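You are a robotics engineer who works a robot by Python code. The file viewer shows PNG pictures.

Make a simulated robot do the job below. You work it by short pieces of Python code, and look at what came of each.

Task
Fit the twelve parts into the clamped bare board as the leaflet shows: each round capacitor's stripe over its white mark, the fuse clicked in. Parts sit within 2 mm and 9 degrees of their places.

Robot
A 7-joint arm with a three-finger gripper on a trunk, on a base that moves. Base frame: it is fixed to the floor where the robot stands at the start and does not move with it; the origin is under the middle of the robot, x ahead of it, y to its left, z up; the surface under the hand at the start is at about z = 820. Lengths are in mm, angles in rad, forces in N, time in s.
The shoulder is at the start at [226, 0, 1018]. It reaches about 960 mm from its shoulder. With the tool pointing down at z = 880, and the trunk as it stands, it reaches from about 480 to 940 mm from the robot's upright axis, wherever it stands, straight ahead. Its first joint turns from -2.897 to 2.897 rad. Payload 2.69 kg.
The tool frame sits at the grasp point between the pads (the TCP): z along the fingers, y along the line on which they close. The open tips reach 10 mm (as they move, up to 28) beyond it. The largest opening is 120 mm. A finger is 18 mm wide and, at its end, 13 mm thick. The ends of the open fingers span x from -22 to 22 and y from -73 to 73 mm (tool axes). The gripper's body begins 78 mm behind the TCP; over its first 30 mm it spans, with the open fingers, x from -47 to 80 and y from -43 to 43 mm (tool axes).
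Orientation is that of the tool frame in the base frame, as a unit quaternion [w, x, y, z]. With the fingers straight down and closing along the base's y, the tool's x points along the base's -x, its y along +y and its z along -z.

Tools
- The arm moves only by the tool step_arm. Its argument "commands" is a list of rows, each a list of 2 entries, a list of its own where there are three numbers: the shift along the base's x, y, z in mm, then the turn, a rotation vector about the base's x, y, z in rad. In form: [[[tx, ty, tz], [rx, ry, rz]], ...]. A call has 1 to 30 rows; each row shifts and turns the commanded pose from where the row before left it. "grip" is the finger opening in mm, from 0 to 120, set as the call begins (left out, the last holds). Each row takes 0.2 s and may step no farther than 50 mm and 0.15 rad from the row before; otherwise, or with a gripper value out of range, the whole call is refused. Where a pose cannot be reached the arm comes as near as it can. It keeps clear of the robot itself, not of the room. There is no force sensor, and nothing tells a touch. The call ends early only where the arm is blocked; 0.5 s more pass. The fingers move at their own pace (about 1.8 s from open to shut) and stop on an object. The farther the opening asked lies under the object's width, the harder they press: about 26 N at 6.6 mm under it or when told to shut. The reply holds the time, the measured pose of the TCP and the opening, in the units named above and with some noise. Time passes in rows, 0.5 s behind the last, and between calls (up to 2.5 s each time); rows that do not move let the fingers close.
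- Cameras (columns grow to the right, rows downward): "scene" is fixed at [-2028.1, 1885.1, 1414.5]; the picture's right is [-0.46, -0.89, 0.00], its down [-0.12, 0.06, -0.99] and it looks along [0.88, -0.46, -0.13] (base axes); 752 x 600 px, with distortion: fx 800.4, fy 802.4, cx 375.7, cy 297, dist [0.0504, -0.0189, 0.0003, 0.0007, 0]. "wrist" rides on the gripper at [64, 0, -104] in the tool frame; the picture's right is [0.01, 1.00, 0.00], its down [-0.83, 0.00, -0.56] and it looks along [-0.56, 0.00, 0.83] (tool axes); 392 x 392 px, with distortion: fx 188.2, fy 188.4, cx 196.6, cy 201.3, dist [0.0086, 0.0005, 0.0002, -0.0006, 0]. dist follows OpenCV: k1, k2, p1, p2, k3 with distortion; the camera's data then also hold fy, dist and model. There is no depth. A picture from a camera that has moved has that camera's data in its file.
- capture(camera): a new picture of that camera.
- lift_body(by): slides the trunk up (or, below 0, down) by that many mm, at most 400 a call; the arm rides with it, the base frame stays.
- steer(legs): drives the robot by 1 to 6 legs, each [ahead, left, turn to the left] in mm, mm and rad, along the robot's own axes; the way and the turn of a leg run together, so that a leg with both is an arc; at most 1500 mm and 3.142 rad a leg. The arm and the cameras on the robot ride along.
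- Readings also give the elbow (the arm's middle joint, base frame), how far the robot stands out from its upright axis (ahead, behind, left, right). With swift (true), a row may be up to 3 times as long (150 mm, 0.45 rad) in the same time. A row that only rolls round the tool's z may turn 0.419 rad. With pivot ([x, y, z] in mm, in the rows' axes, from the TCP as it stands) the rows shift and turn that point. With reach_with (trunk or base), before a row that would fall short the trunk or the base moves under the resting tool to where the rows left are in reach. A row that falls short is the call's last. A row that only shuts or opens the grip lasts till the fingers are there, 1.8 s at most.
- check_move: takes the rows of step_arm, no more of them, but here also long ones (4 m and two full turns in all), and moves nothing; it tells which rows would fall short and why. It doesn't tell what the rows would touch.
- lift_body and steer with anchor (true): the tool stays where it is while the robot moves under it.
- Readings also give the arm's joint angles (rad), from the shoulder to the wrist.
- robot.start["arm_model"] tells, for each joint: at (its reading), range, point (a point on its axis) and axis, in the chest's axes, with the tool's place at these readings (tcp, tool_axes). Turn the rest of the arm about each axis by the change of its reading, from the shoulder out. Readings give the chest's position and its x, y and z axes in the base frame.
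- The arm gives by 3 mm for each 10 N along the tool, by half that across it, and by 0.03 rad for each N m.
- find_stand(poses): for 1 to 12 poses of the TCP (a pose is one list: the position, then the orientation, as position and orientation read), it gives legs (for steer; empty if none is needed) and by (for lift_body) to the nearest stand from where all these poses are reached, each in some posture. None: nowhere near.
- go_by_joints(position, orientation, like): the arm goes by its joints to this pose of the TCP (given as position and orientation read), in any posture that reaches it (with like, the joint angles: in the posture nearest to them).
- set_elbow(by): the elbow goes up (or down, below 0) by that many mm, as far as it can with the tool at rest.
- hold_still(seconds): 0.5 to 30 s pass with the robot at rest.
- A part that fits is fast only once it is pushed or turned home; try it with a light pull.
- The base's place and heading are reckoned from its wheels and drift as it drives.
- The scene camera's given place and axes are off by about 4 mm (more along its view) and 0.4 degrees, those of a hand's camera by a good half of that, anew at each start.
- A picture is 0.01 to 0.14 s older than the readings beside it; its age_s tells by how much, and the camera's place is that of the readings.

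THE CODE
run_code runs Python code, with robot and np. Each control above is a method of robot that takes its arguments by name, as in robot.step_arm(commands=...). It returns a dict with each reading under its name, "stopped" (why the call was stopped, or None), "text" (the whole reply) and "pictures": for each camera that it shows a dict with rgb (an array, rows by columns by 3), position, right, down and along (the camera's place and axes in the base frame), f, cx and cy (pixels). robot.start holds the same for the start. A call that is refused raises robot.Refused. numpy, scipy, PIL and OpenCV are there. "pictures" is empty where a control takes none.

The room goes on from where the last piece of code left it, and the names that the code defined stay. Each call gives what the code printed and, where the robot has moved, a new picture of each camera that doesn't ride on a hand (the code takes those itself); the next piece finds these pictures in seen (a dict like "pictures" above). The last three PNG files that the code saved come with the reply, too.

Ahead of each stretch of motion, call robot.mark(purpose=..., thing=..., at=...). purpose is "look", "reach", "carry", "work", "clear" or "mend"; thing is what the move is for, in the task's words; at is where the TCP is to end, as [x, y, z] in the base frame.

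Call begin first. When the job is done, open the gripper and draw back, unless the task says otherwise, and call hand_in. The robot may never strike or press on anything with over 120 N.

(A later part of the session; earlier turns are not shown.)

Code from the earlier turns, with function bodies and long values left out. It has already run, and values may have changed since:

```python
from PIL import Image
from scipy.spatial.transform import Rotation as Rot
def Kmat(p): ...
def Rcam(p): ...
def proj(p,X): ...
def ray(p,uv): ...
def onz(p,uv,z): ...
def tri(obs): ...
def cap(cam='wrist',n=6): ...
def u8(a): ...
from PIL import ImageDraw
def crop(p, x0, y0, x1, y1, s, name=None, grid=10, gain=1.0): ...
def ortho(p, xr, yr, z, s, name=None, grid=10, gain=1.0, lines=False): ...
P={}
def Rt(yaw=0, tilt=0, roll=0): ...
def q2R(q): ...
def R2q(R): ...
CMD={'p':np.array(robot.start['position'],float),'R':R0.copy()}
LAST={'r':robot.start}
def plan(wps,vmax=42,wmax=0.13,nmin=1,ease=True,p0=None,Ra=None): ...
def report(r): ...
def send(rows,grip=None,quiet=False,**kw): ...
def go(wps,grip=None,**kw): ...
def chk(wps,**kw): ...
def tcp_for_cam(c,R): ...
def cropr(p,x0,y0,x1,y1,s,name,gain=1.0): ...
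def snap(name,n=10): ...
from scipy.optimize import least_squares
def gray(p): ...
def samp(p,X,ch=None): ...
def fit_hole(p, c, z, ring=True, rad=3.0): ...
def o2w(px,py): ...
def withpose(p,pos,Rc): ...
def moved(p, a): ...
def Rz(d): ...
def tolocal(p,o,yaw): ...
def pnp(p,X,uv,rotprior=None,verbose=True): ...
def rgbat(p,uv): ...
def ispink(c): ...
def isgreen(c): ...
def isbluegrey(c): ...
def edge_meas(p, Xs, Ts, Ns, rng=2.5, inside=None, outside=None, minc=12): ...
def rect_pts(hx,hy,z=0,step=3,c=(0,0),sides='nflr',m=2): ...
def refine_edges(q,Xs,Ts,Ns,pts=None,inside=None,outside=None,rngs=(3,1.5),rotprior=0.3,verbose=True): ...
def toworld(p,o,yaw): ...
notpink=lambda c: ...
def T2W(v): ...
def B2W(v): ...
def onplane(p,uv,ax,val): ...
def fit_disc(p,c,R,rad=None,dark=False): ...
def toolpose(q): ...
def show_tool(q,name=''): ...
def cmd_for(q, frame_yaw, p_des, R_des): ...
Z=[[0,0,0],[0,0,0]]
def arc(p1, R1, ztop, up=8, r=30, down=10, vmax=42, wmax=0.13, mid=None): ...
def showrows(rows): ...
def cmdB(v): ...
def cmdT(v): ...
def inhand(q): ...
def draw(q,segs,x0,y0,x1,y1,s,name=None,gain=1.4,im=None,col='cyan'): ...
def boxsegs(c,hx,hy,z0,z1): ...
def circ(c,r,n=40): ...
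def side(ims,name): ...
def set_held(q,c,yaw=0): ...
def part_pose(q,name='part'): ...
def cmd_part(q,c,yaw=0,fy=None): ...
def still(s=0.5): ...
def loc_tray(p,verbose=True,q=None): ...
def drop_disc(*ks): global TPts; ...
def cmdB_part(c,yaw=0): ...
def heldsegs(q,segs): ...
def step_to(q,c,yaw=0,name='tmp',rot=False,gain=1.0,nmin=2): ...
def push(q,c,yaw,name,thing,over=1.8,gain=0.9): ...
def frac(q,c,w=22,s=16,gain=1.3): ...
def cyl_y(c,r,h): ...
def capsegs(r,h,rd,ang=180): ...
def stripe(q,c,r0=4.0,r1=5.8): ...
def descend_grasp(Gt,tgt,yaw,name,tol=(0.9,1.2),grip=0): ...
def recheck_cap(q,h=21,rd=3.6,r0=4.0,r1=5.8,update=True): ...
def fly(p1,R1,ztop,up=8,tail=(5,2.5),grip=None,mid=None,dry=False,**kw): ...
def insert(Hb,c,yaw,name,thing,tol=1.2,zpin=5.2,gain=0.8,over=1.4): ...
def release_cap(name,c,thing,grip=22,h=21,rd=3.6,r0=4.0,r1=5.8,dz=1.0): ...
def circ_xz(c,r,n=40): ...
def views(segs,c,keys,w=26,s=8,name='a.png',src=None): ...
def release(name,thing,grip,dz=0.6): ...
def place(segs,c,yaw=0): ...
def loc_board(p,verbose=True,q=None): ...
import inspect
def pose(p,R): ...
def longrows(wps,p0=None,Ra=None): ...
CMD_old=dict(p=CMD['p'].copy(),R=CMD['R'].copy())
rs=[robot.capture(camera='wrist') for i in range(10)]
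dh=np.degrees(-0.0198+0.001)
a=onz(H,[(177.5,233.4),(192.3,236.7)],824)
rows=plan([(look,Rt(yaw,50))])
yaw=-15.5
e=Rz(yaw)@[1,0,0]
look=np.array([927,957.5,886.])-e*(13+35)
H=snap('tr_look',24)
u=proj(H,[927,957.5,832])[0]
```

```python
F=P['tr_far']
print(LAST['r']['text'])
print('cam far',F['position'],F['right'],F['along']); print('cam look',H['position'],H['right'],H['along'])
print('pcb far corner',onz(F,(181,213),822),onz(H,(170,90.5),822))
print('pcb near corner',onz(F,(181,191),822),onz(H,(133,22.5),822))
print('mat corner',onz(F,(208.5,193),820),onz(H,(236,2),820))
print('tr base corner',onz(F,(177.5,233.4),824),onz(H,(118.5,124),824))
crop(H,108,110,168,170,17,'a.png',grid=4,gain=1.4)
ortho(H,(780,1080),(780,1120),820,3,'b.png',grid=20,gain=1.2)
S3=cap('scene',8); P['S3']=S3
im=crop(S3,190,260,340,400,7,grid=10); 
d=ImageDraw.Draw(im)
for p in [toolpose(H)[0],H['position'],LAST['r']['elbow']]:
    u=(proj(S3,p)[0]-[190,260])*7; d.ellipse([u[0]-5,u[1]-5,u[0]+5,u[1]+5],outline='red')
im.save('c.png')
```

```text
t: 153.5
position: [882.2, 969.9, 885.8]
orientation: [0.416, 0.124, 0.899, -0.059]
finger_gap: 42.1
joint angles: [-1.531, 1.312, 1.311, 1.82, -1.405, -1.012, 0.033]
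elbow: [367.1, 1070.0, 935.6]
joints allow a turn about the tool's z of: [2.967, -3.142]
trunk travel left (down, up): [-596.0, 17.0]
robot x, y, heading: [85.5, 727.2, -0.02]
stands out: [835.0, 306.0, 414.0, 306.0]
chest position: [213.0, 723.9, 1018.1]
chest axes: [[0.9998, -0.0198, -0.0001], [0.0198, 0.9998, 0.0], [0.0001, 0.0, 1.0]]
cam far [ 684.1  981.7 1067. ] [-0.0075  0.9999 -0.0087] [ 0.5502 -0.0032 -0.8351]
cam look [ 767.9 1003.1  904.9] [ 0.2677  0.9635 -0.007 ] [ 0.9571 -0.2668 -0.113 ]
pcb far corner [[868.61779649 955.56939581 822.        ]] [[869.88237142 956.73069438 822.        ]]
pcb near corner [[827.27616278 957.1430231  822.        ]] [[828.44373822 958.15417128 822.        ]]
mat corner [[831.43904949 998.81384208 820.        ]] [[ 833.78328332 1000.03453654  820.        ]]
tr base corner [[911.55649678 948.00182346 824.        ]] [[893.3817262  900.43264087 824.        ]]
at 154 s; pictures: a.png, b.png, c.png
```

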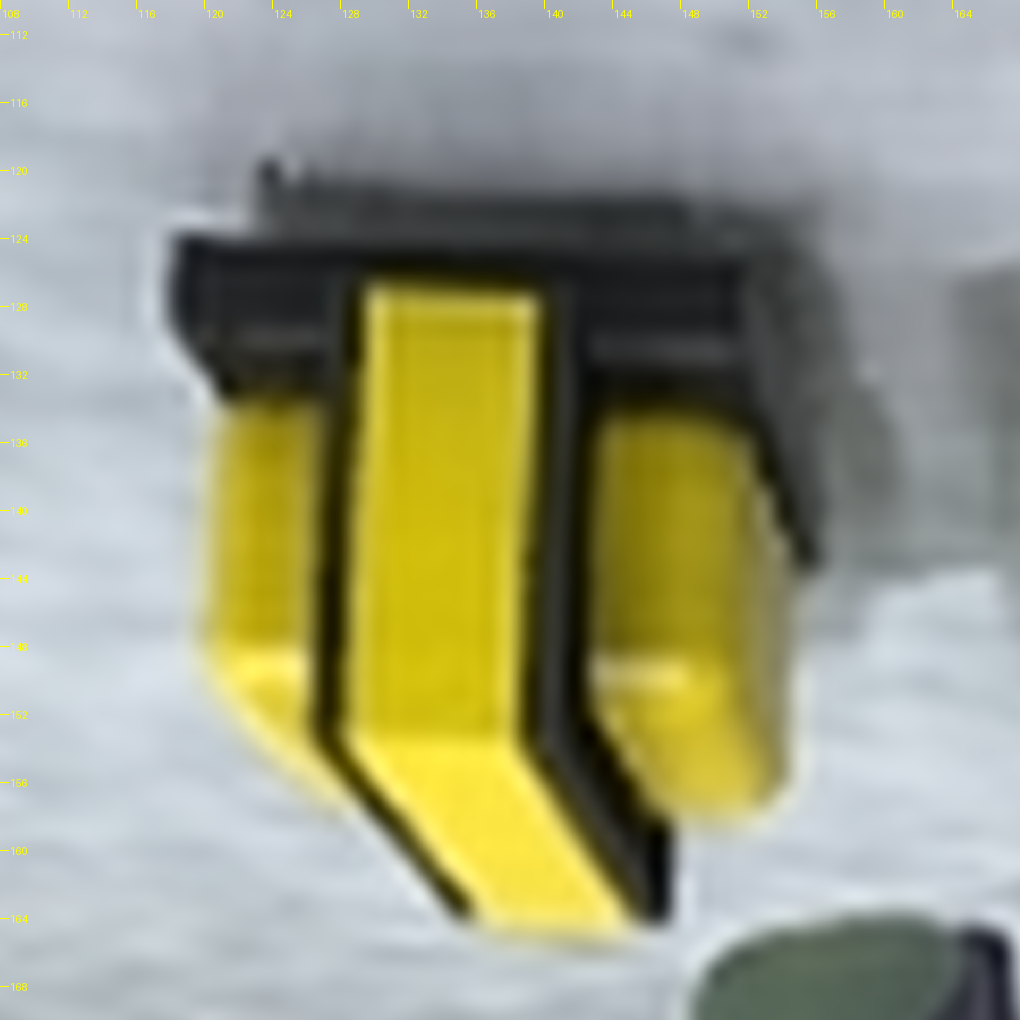

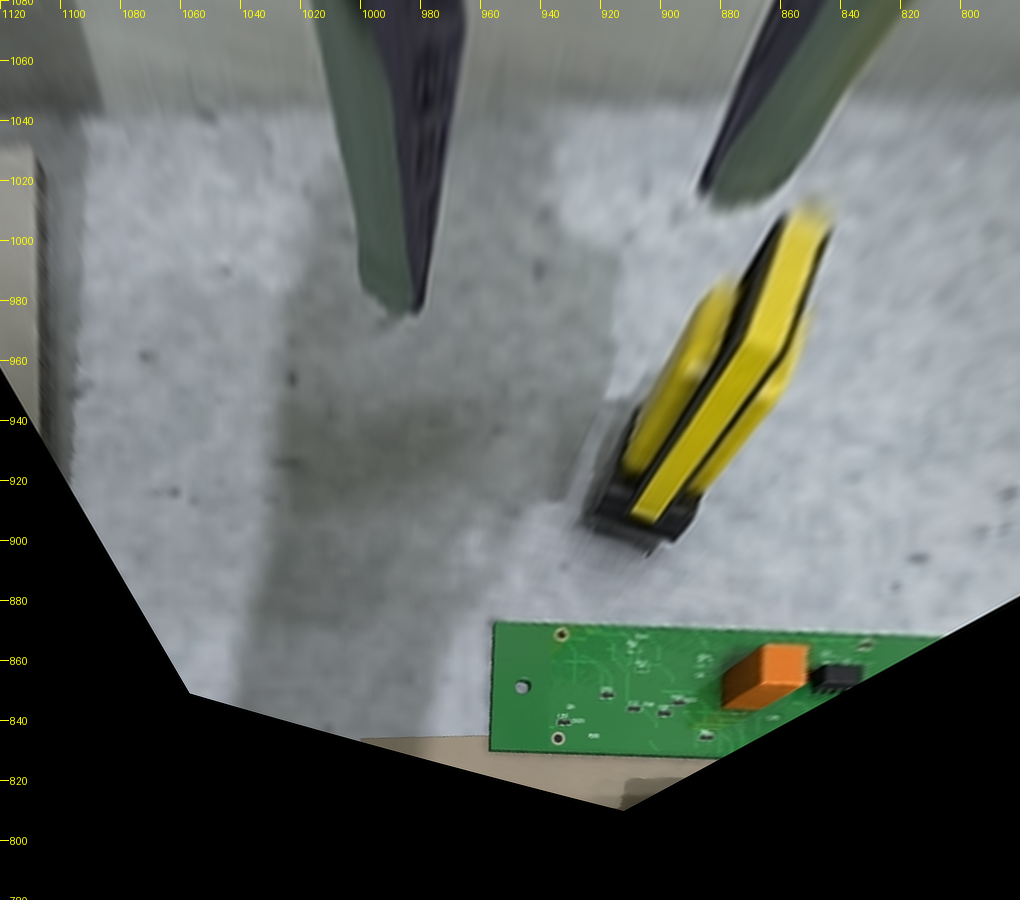

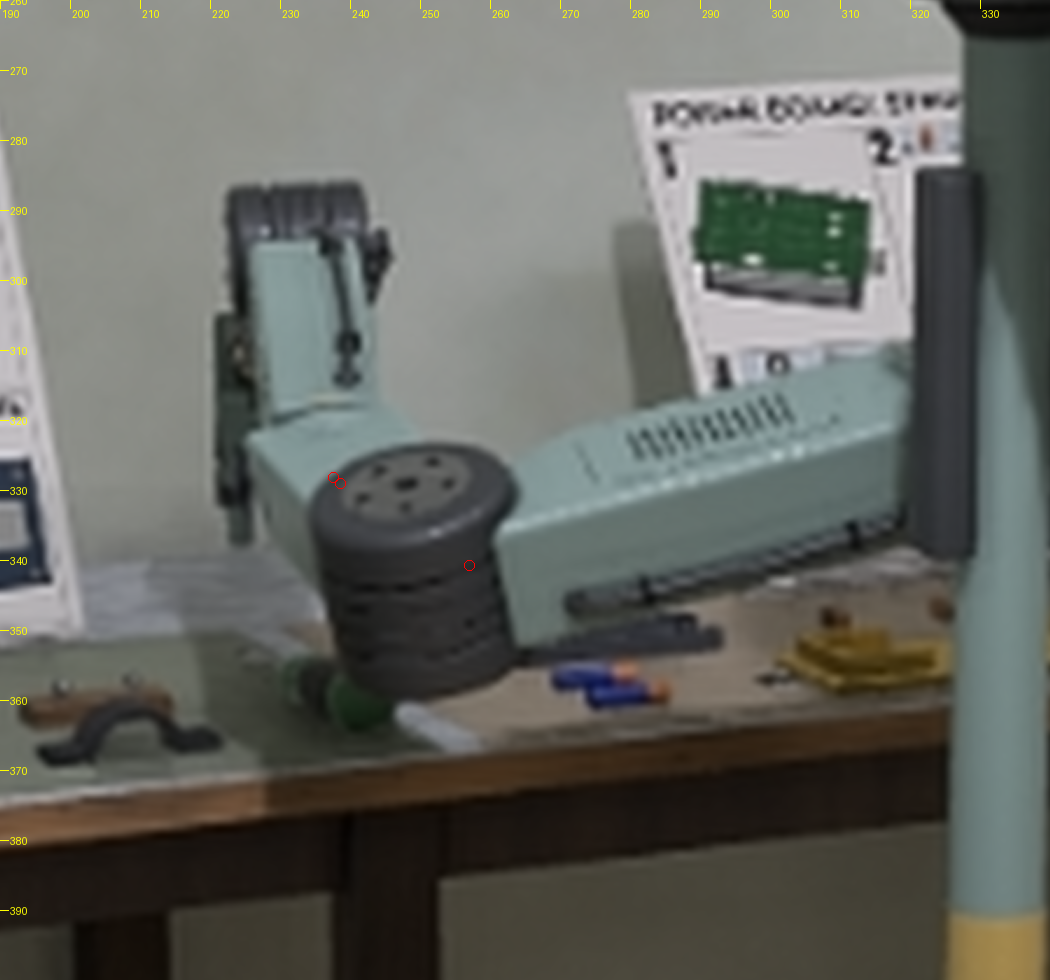

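```python
H2=snap('tr_look2',30)
print('change between pictures',np.abs(H2['rgb'][110:170,108:168]-H['rgb'][110:170,108:168]).mean())
Hm=dict(H2); Hm['rgb']=(H2['rgb']+H['rgb'])/2; P['tr_lookm']=Hm
# part frame: a = along the core (away from camera), b = along the coil (to the left, +y side)
def trpts(x):
    cx,cy,yw,L,w,zt,zb,ba,bb,z0=x
    pts=[(-L,-w,zb),(-L,w,zb),(-L,-w,zt),(-L,w,zt),(L,-w,zt),(L,w,zt),(-ba,-bb,z0),(-ba,bb,z0),(ba,bb,z0),(-10,-10,820)]
    return np.array(pts)@Rz(yw).T+[cx,cy,0]
uv=np.array([(129.4,126.7),(139.8,127.3),(128.3,153.3),(138.5,153.6),(135.8,164.7),(145.3,165.1),(118.2,123.6),(151.6,125.2),(156.3,141),(124.2,119.3)])
wt=np.array([1,1,1,1,1,1,1,.7,.3,.7])
sol=least_squares(lambda x:np.r_[((proj(Hm,trpts(x))-uv)*wt[:,None]).ravel(),(x[3]-x[7]-0.3)*0.7],[912,905,-28,13.5,4,850,826,13.5,13.5,824])
print(np.round(sol.x,2),np.round(sol.fun,1))
x=sol.x
def tw(p): return np.array(p,float)@Rz(x[2]).T+[x[0],x[1],0]
ims=[]
for s in (1,-1):
    pins=[(-10,-10*s),(10,-10*s),(-5,10*s),(5,10*s)]
    segs=[tw([(a,b,820),(a,b,x[9])]) for a,b in pins if a<0]
    ims.append(draw(Hm,segs,112,112,164,136,20,gain=1.8,col='red'))
ims.append(crop(Hm,112,112,164,136,20,grid=0,gain=2.2))
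o=Image.new('RGB',(1040,1440))
for i,im in enumerate(ims): o.paste(im,(0,480*i))
o.save('a.png')
```

```text
change between pictures 1.5357169
[907.3  910.43 -21.43  14.87   4.1  850.7  828.63  14.47  13.09 826.28] [ 0.  -0.   0.1  0.  -0.2 -0.1  0.3  0.1  0.4 -0.  -0.2 -0.1 -0.1 -0.1
 -0.1  0.2 -0.3 -0.1 -0.1  0.   0.1]
at 154 s; pictures: a.png
```

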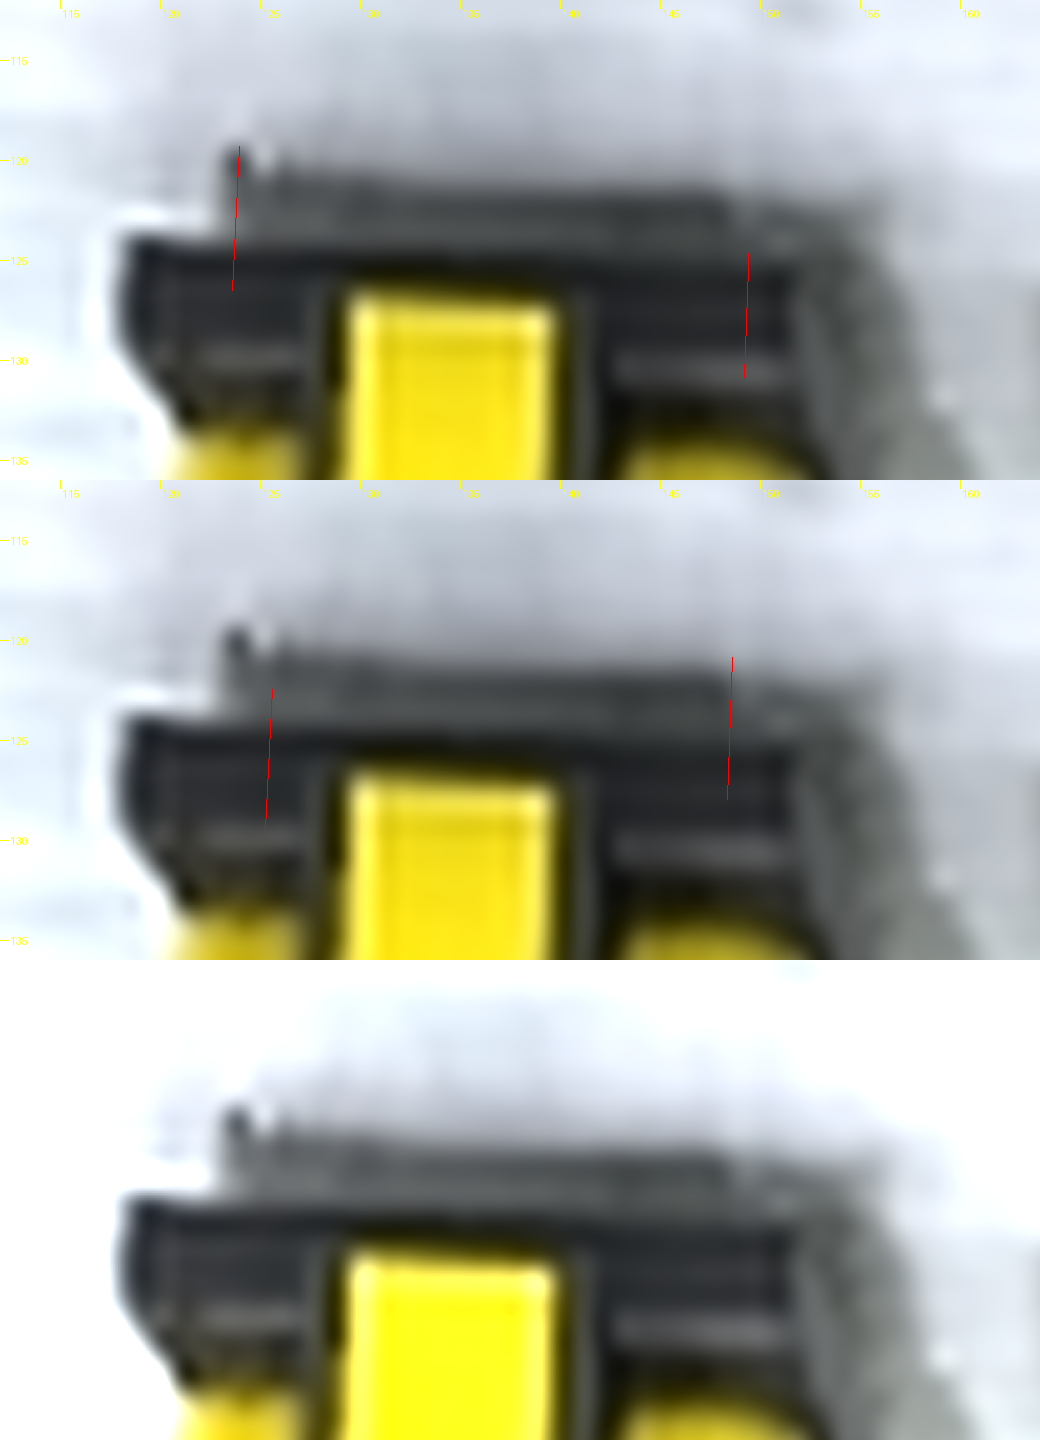

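```python
np.set_printoptions(linewidth=220)
g=Hm['rgb'].mean(2)
print('    ',np.arange(119,131))
for v in range(113,128): print(v,np.round(g[v,119:131]).astype(int))
print('    ',np.arange(142,158))
for v in range(113,128): print(v,np.round(g[v,142:158]).astype(int))
sub=g[110:146,114:166]; im=np.clip((sub-20)/140,0,1)**0.7*255
Image.fromarray(im.astype(np.uint8)).resize((52*22,36*22),Image.NEAREST).save('a.png')
cropr(P['L1'],0,265,100,305,12,'b.png',gain=1.1) if False else None
L=P['L1']; cropr(L,392-92,392-302,392-62,392-272,30,'b.png',gain=1.2)
cropr(L,392-55,392-375,392-5,392-325,20,'c.png',gain=1.2)
```

```text
[119 120 121 122 123 124 125 126 127 128 129 130]
113 [134 131 127 128 128 125 127 128 126 124 123 122]
114 [132 129 126 125 124 123 125 124 122 119 117 117]
115 [131 129 124 122 121 121 121 122 120 117 115 115]
116 [132 129 121 120 120 120 120 120 120 117 113 114]
117 [128 124 120 120 120 122 118 117 116 112 108 110]
118 [123 119 116 115 118 121 110 108 106 101  99 103]
119 [122 116 113 112 111 101 107  99  98  93  94  95]
120 [119 111 108 110  87  51  98  79  81  80  84  84]
121 [121 112 109 111  84  50  61  50  52  54  56  54]
122 [127 116 113 115  84  54  52  46  46  46  45  41]
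123 [139 136 127 123  88  64  52  51  51  51  45  43]
124 [55 54 68 72 61 51 43 43 42 42 41 41]
125 [27 20 22 22 22 22 22 22 20 19 18 17]
126 [25 26 27 25 26 26 25 23 24 26 23 22]
127 [23 29 28 27 27 26 25 24 28 31 27 74]
     [142 143 144 145 146 147 148 149 150 151 152 153 154 155 156 157]
113 [124 126 128 131 132 132 133 130 124 120 118 121 128 133 136 136]
114 [117 120 121 125 128 126 127 128 126 126 127 128 132 136 138 137]
115 [115 117 118 122 124 122 122 123 123 125 129 131 135 137 137 135]
116 [115 115 115 118 119 116 118 120 119 120 124 126 129 132 133 133]
117 [113 114 114 115 115 113 115 117 116 117 121 123 125 129 131 133]
118 [107 109 110 112 112 110 112 114 113 114 118 121 121 124 128 132]
119 [102 103 103 104 105 103 105 108 106 108 112 114 113 116 121 125]
120 [ 92  93  91  93  94  94  98 103 101 103 105 109 111 111 115 119]
121 [ 73  73  74  75  74  75  83  91  89  91  97  99 102 101 102 108]
122 [ 41  40  41  42  42  42  49  64  66  68  75  80  83  84  89 102]
123 [ 36  33  33  35  36  37  37  51  51  48  52  56  63  73  85 101]
124 [ 39  35  36  38  39  39  39  43  47  54  51  49  54  70  87 104]
125 [ 26  27  29  29  31  32  32  36  36  38  40  42  43  57  78 103]
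126 [17 19 20 21 22 22 22 22 22 20 33 41 42 55 67 88]
127 [23 20 21 22 23 24 24 24 24 22 40 38 44 54 60 75]
at 154 s; pictures: a.png, b.png, c.png
```

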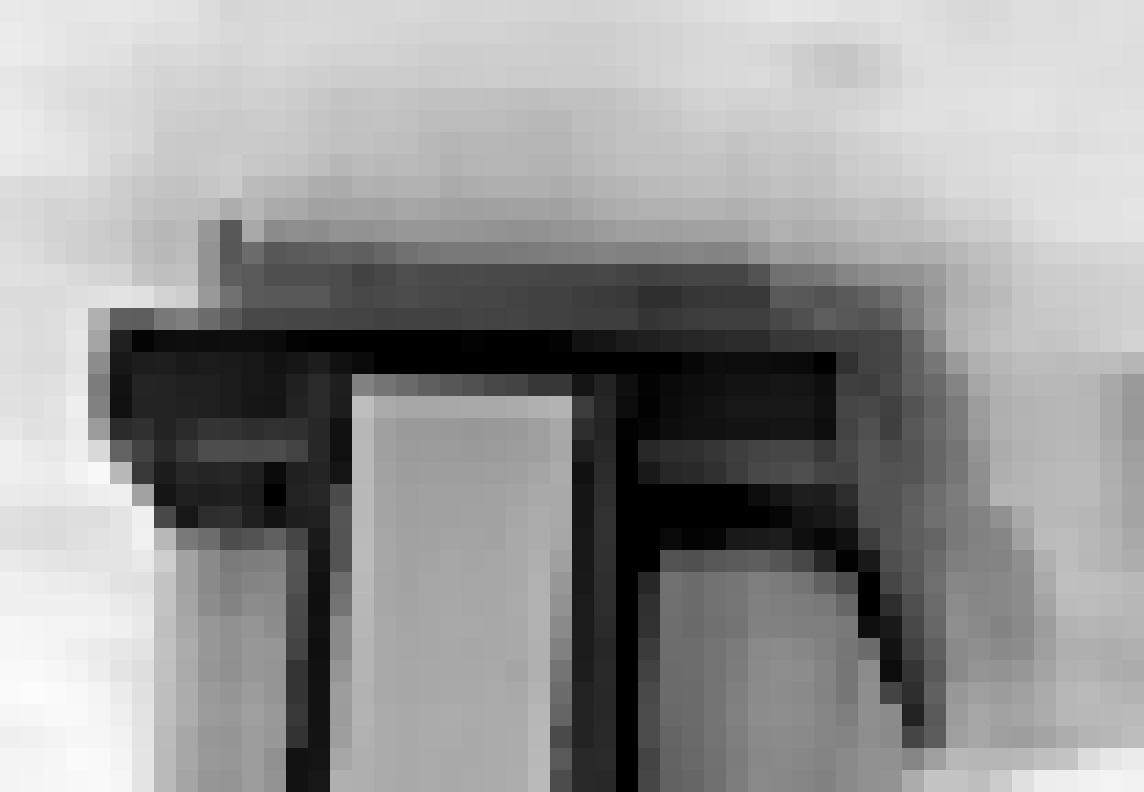

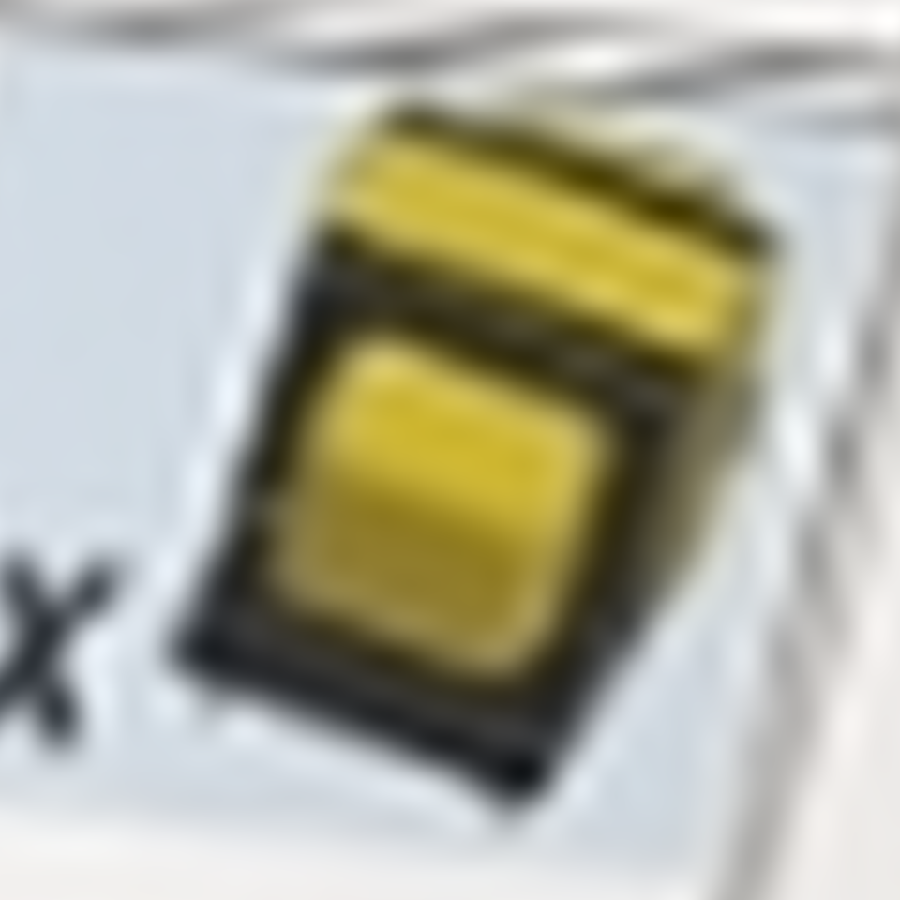

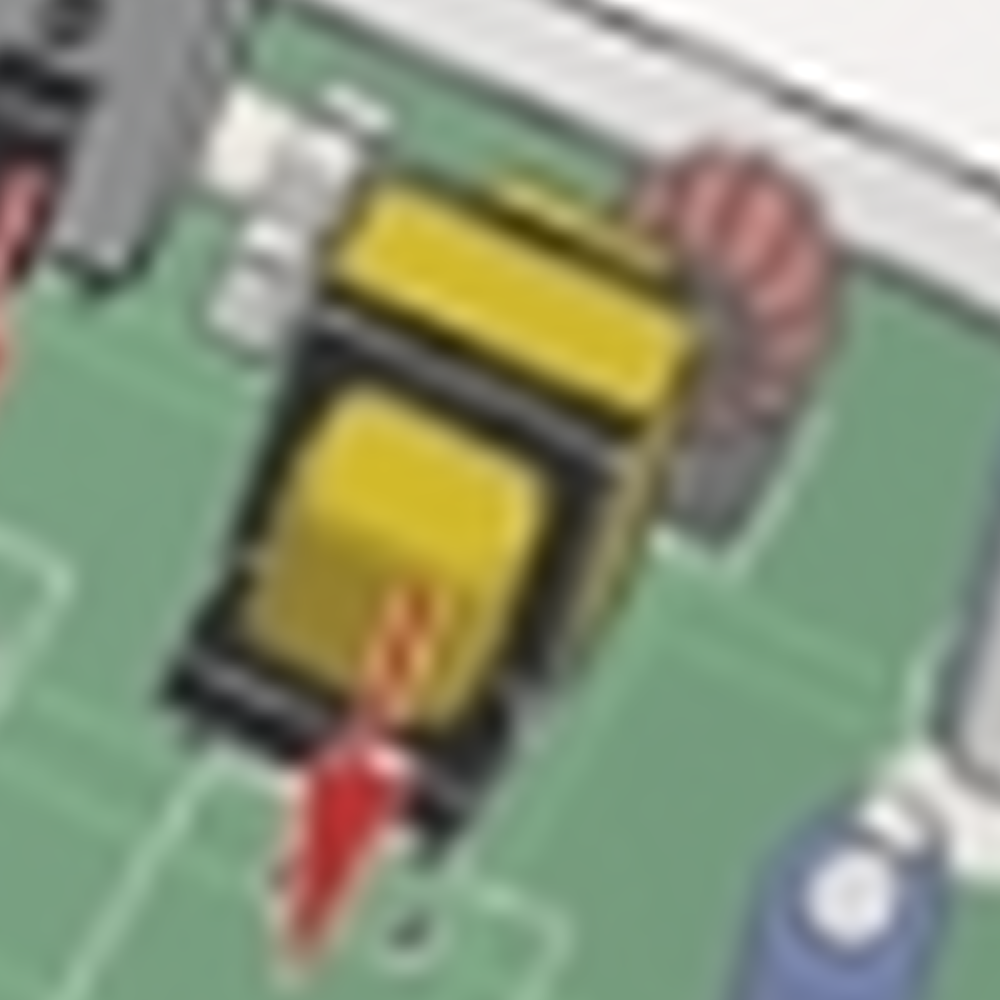

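```python
def TRm(ba=14,bb=13,hb=4,L=14.3,w=5.5,ht=24.5,ca=9,cb=12.3,c0=4.5,c1=19.5):
    return boxsegs((0,0),ba,bb,0,hb)+boxsegs((0,0),L,w,hb-1.5,ht)+boxsegs((0,0),ca,cb,c0,c1)
TRc=np.array([x[0],x[1],x[9]]); TRy=x[2]
segs=[s@Rz(TRy).T+TRc for s in TRm()]
draw(Hm,segs,110,114,164,170,18,'a.png',gain=1.6)
def a_on(uv,a): # point on the plane a=const of the part
    n=Rz(TRy)@[1,0,0]; o=Hm['position']; d=ray(Hm,uv).reshape(-1,3)[0]; t=((TRc+n*a-o)@n)/(d@n); return np.round(Rz(TRy).T@(o+t*d-TRc),1)
for a in (-8,-9,-10): print(a,a_on((120.1,141),a),a_on((123,133.7),a),a_on((123,149),a),a_on((154.3,150),-a))
print(a_on((123,129.3),-14.3),a_on((127,140),-14.3),a_on((141,140),-14.3))
```

```text
-8 [ -8.  -12.8  11.7] [ -8.  -10.8   5.3] [ -8.  -10.2  18.5] [ 8.  13.1 11.9]
-9 [ -9.  -12.5  12.2] [ -9.  -10.5   5.7] [-9.  -9.9 18.9] [ 9.  13.  11.5]
-10 [-10.  -12.2  12.6] [-10.  -10.2   6.2] [-10.   -9.6  19.3] [10.  12.9 11.1]
[-14.3  -9.1   4.6] [-14.3  -5.6  13.3] [-14.3   5.3  12.7]
at 154 s; pictures: a.png
```

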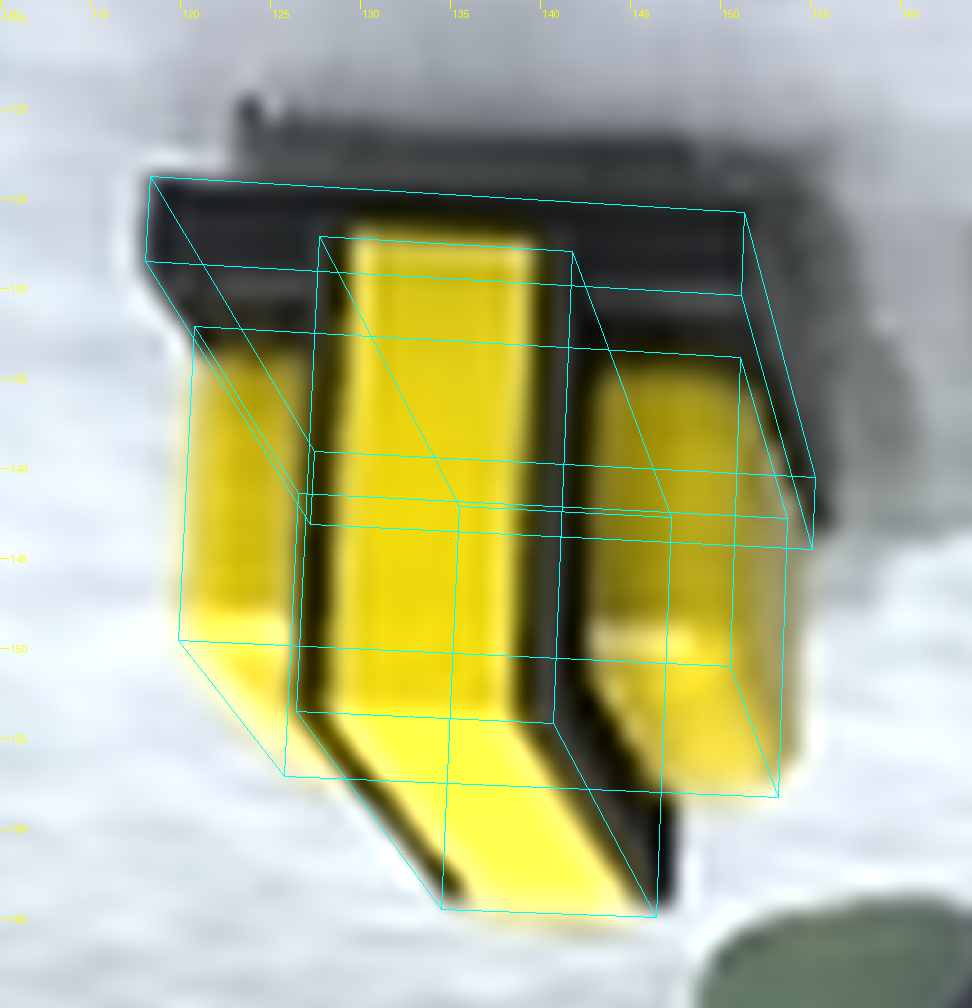

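```python
TR=TRm(ba=14,bb=13,hb=4.5,L=14.3,w=5.5,ht=24.6,ca=9.5,cb=13,c0=5.5,c1=19.3)
hov=np.array([TRc[0],TRc[1],892.])
rows=plan([(np.array([890,952,902.]),Rt(-17.5,33)),(np.array([902,922,902.]),Rt(-20,10)),(hov,Rt(TRy))])
showrows(rows)
# lowest finger corner along the way
p=CMD['p'].copy();R=CMD['R'].copy();lo=[]
for t,w in rows:
    p=p+t;R=Rot.from_rotvec(w).as_matrix()@R
    lo.append(round(min((p+R@[a,b,28])[2] for a in (-22,22) for b in (-34,34)),1))
print(lo); c=robot.check_move(commands=rows)['text']; print(c)
if 'every row' in c:
    robot.mark(purpose='reach',thing='transformer',at=[float(TRc[0]),float(TRc[1]),858.0])
    r=send(rows+[Z])
    H=snap('tr_h',16)
    segs=[s@Rz(TRy).T+TRc for s in TR]
    draw(H,segs,150,130,245,225,10,'a.png',gain=1.4)
    crop(H,0,0,392,300,3,'b.png',grid=20,gain=1.1)
```

```text
9 [[883, 967, 889], [886, 960, 895], [890, 953, 901], [893, 944, 902], [897, 936, 902], [900, 927, 902], [903, 919, 899], [906, 913, 894], [907, 910, 892]]
[np.float64(853.9), np.float64(859.7), np.float64(866.0), np.float64(867.0), np.float64(868.0), np.float64(869.5), np.float64(868.7), np.float64(865.2), np.float64(864.0)]
every row is in reach
t 155.8 pos [907.6, 910.1, 891.9] err [ 0.3 -0.3 -0.1] rot err deg [-0.41  0.31 -0.47] gap 42.1 stop None
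  q [-0.93, 1.676, 1.445, 1.201, -1.632, -1.728, 0.079] elbow [560.4, 984.4, 1069.6] base [85.5, 727.2, -0.02] chest [212.5, 725.0, 1027.4]
at 156 s; pictures: scene, a.png, b.png
```

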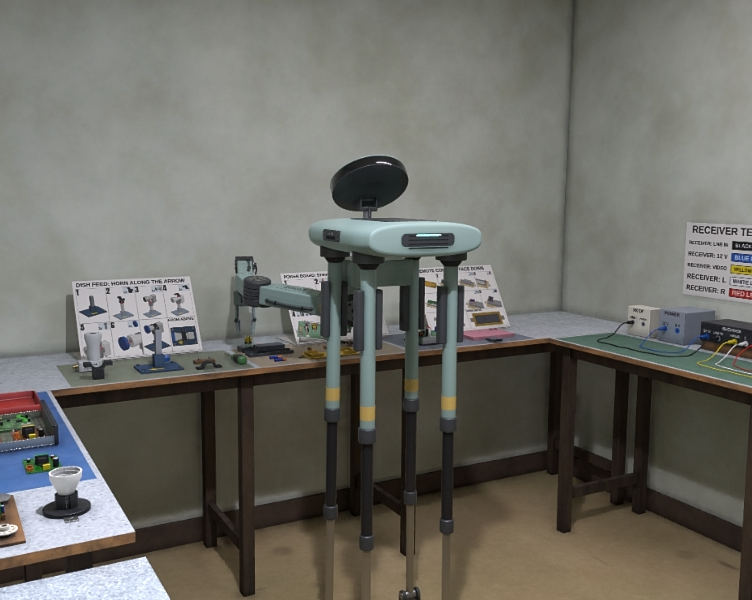

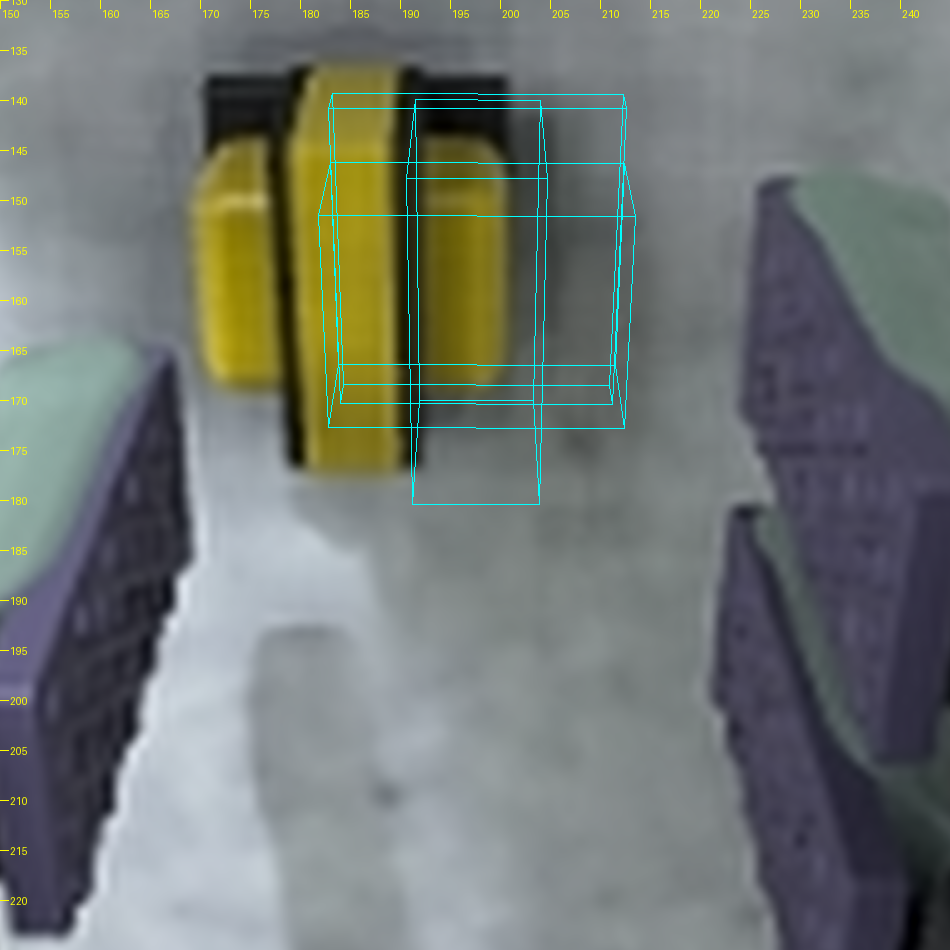

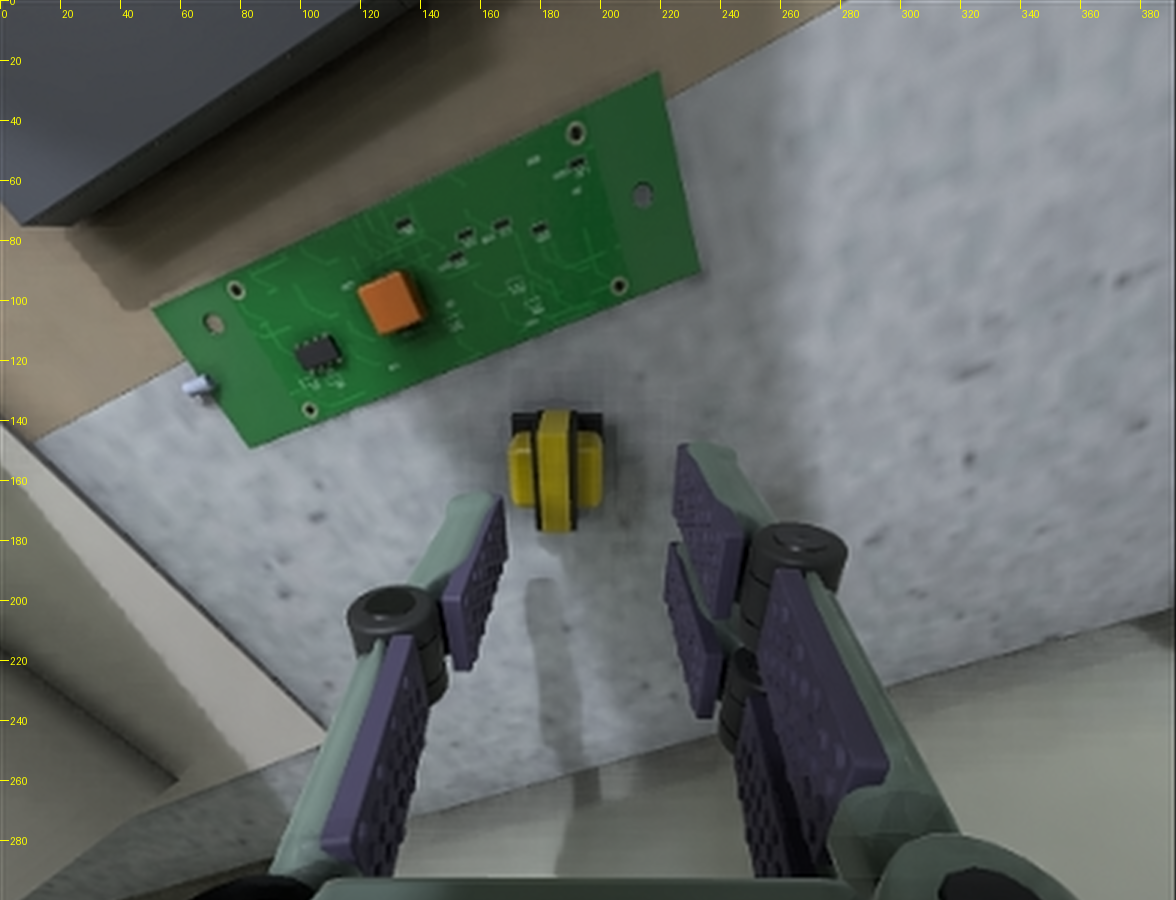

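```python
print('pcb far corner',onz(H,(233.2,90),822),'near',onz(H,(219.8,23.2),822))
for nm,a,b in [('ring1',(206.5,95.3),(135.3,92.6)),('ring2',(192,44.2),(96.2,44)),('hole',(214,64.5),(138,67.5))]:
    print(nm,np.round(onz(H,a,821.6),1),np.round(onz(Hm,b,821.6),1), np.round(tri([H,Hm],[a,b])[0] if isinstance(tri([H,Hm],[a,b]),tuple) else tri([H,Hm],[a,b]),1))
H3=snap('tr_h2',16); print('change',np.abs(H3['rgb'][130:185,160:210]-H['rgb'][130:185,160:210]).mean())
crop(H3,162,130,210,184,20,'a.png',grid=2,gain=1.8)
```

```text
pcb far corner [[869.52352956 955.58644667 822.        ]] near [[828.33648332 957.37000426 822.        ]]
Traceback (most recent call last):
  File "code107", line 3, in <module>
    print(nm,np.round(onz(H,a,821.6),1),np.round(onz(Hm,b,821.6),1), np.round(tri([H,Hm],[a,b])[0] if isinstance(tri([H,Hm],[a,b]),tuple) else tri([H,Hm],[a,b]),1))
                                                                                                                 ~~~^^^^^^^^^^^^^^
TypeError: tri() takes 1 positional argument but 2 were given
at 156 s; pictures: none, as the robot has not moved
```

```python
for nm,a,b in [('ring1',(206.5,95.3),(135.3,92.6)),('ring2',(192,44.2),(96.2,44)),('hole',(214,64.5),(138,67.5))]:
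    print(nm,np.round(onz(H,a,821.6),1),np.round(onz(Hm,b,821.6),1), tri([(H,a),(Hm,b)]))
H3=snap('tr_h2',16); print('change',np.abs(H3['rgb'][130:185,160:210]-H['rgb'][130:185,160:210]).mean())
crop(H3,162,130,210,184,20,'a.png',grid=2,gain=1.8)
```

```text
ring1 [[865.2 934.5 821.6]] [[866.5 934.  821.6]] (array([865.25639325, 934.61553663, 822.50832968]), [array([0.22, 0.07]), array([-0.3 , -0.09])])
ring2 [[831.5 935.6 821.6]] [[832.6 935.5 821.6]] (array([831.8018803 , 935.83086129, 822.37709739]), [array([0.49, 0.25]), array([-0.91, -0.32])])
hole [[848.3 946.5 821.6]] [[849.5 946.9 821.6]] (array([848.63683631, 946.90111163, 822.13056456]), [array([0.63, 0.22]), array([-0.96, -0.34])])
change 2.3260076
at 156 s; pictures: a.png
```

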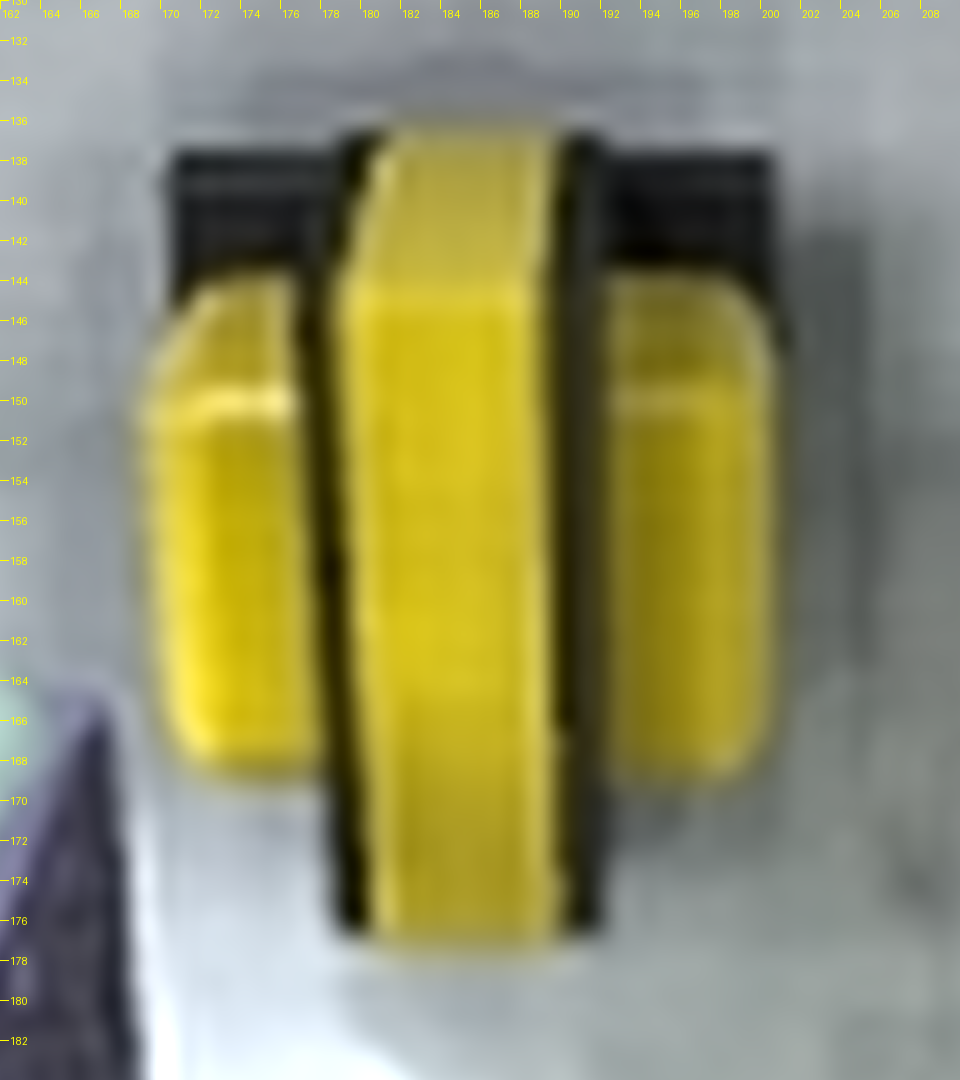

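```python
uvB=np.array([(181.0,136.4),(190.0,136.4),(178.8,144.6),(188.9,144.6),(180.4,177.6),(190.0,177.6),(170.3,137.4),(200.8,137.4)])
def res2(y):
    dims=y[6:]
    a=(proj(Hm,trpts(np.r_[y[:3],dims]))-uv)*wt[:,None]
    b=proj(H3,trpts(np.r_[y[3:6],dims])[:8])-uvB
    return np.r_[a.ravel(),b.ravel()]
sol=least_squares(res2,np.r_[x[:3],x[:3]+[-5,-9,0],x[3:]]); y=sol.x; print(np.round(y,2)); print(np.round(sol.fun,1))
TRc=np.array([y[3],y[4],y[12]]); TRy=y[5]
p,R=toolpose(H3); print('tool',p,'cmd',CMD['p'],'part in tool frame',R.T@(TRc-p))
```

```text
[907.23 910.43 -20.98 900.97 901.35 -21.27  14.36   4.06 850.69 828.34  13.03  13.46 825.64]
[ 0.  -0.1 -0.  -0.1 -0.1  0.2  0.2  0.3  0.4 -0.2 -0.3 -0.3 -0.2  0.   0.2  0.2 -0.2 -0.5 -0.2  0.  -0.2  0.2  0.1  0.2 -0.2 -0.2  0.1 -0.2  0.1  0.1 -0.1  0.1  0.3 -0.1 -0.1 -0.1]
tool [909.39172745 908.34651503 893.85469646] cmd [907.29947746 910.43430123 892.        ] part in tool frame [ 5.13373909 -9.2289702  68.27946155]
at 156 s; pictures: none, as the robot has not moved
```

```python
TR=TRm(ba=13,bb=13.2,hb=4.5,L=14.3,w=5.5,ht=25,ca=9.5,cb=13,c0=5.8,c1=19.5)
pc,Rc=cmd_for(H3,0,TRc+[0,0,25+28+6],Rt(TRy))
print(pc-CMD['p'],np.degrees(Rot.from_matrix(Rc@CMD['R'].T).as_rotvec()))
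robot.mark(purpose='reach',thing='transformer',at=[float(pc[0]),float(pc[1]),float(pc[2]-27)])
r=send(plan([(pc,Rc)],nmin=2)+[Z])
H=snap('tr_pre',16)
segs=[s@Rz(TRy).T+TRc for s in TR]
draw(H,segs,150,130,245,225,10,'a.png',gain=1.4)
p,R=toolpose(H); print('tool',p,'part in tool frame',R.T@(TRc-p))
```

```text
[-8.42379375 -6.99909797 -9.21778627] [ 0.27470193 -0.19895186  0.45800605]
t 156.7 pos [900.5, 900.9, 884.0] err [ 1.6 -2.5  1.2] rot err deg [-0.59  0.37 -0.23] gap 42.1 stop None
  q [-0.955, 1.662, 1.445, 1.267, -1.625, -1.717, 0.028] elbow [555.3, 988.1, 1065.8] base [85.5, 727.2, -0.02] chest [212.5, 724.9, 1027.4]
tool [898.96401475 901.18649516 885.13640111] part in tool frame [-1.91375668  1.12052849 59.49212519]
at 157 s; pictures: scene, a.png
```

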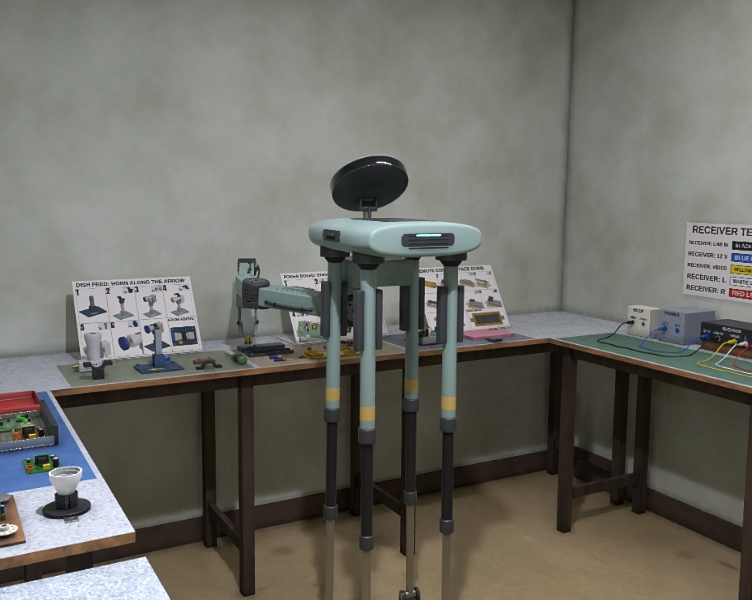

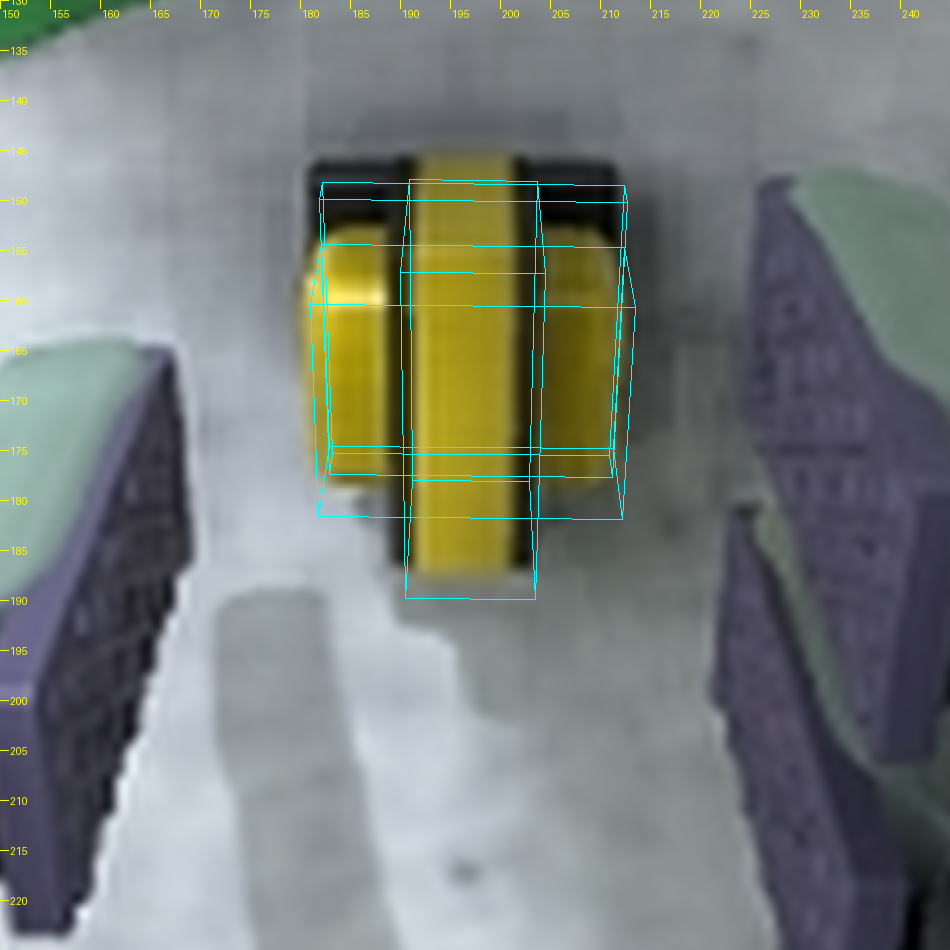

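```python
r=send([[[0,0,-9],[0,0,0]],[[0,0,-12],[0,0,0]],[[0,0,-5.7],[0,0,0]]],quiet=True)
H=snap('tr_low',10)
Rp=np.array([[-1,0,0],[0,1,0],[0,0,-1.]])
def trtool(c,rv=(0,0,0),m=None): return [s@(Rot.from_rotvec(np.radians(rv)).as_matrix()@Rp).T+np.array(c,float) for s in (TR if m is None else m)]
a=draw(inhand(H),trtool([0,0.5,32.5]),165,150,230,225,8,gain=1.5)
r=send([Z,Z],grip=18); 
G=snap('tr_grip',16)
b=draw(inhand(G),trtool([0,0,32.5]),165,150,230,225,8,gain=1.5)
side([a,b],'a.png')
crop(G,168,160,228,220,17,'b.png',grid=2,gain=1.8)
```

```text
t 159.1 pos [898.3, 902.7, 858.1] err [-0.6 -0.7  2. ] rot err deg [-0.18  0.07 -0.34] gap 25.8 stop None
  q [-0.965, 1.621, 1.463, 1.295, -1.588, -1.689, 0.017] elbow [551.3, 992.1, 1051.2] base [85.5, 727.2, -0.02] chest [212.4, 724.9, 1027.4]
at 159 s; pictures: scene, a.png, b.png
```

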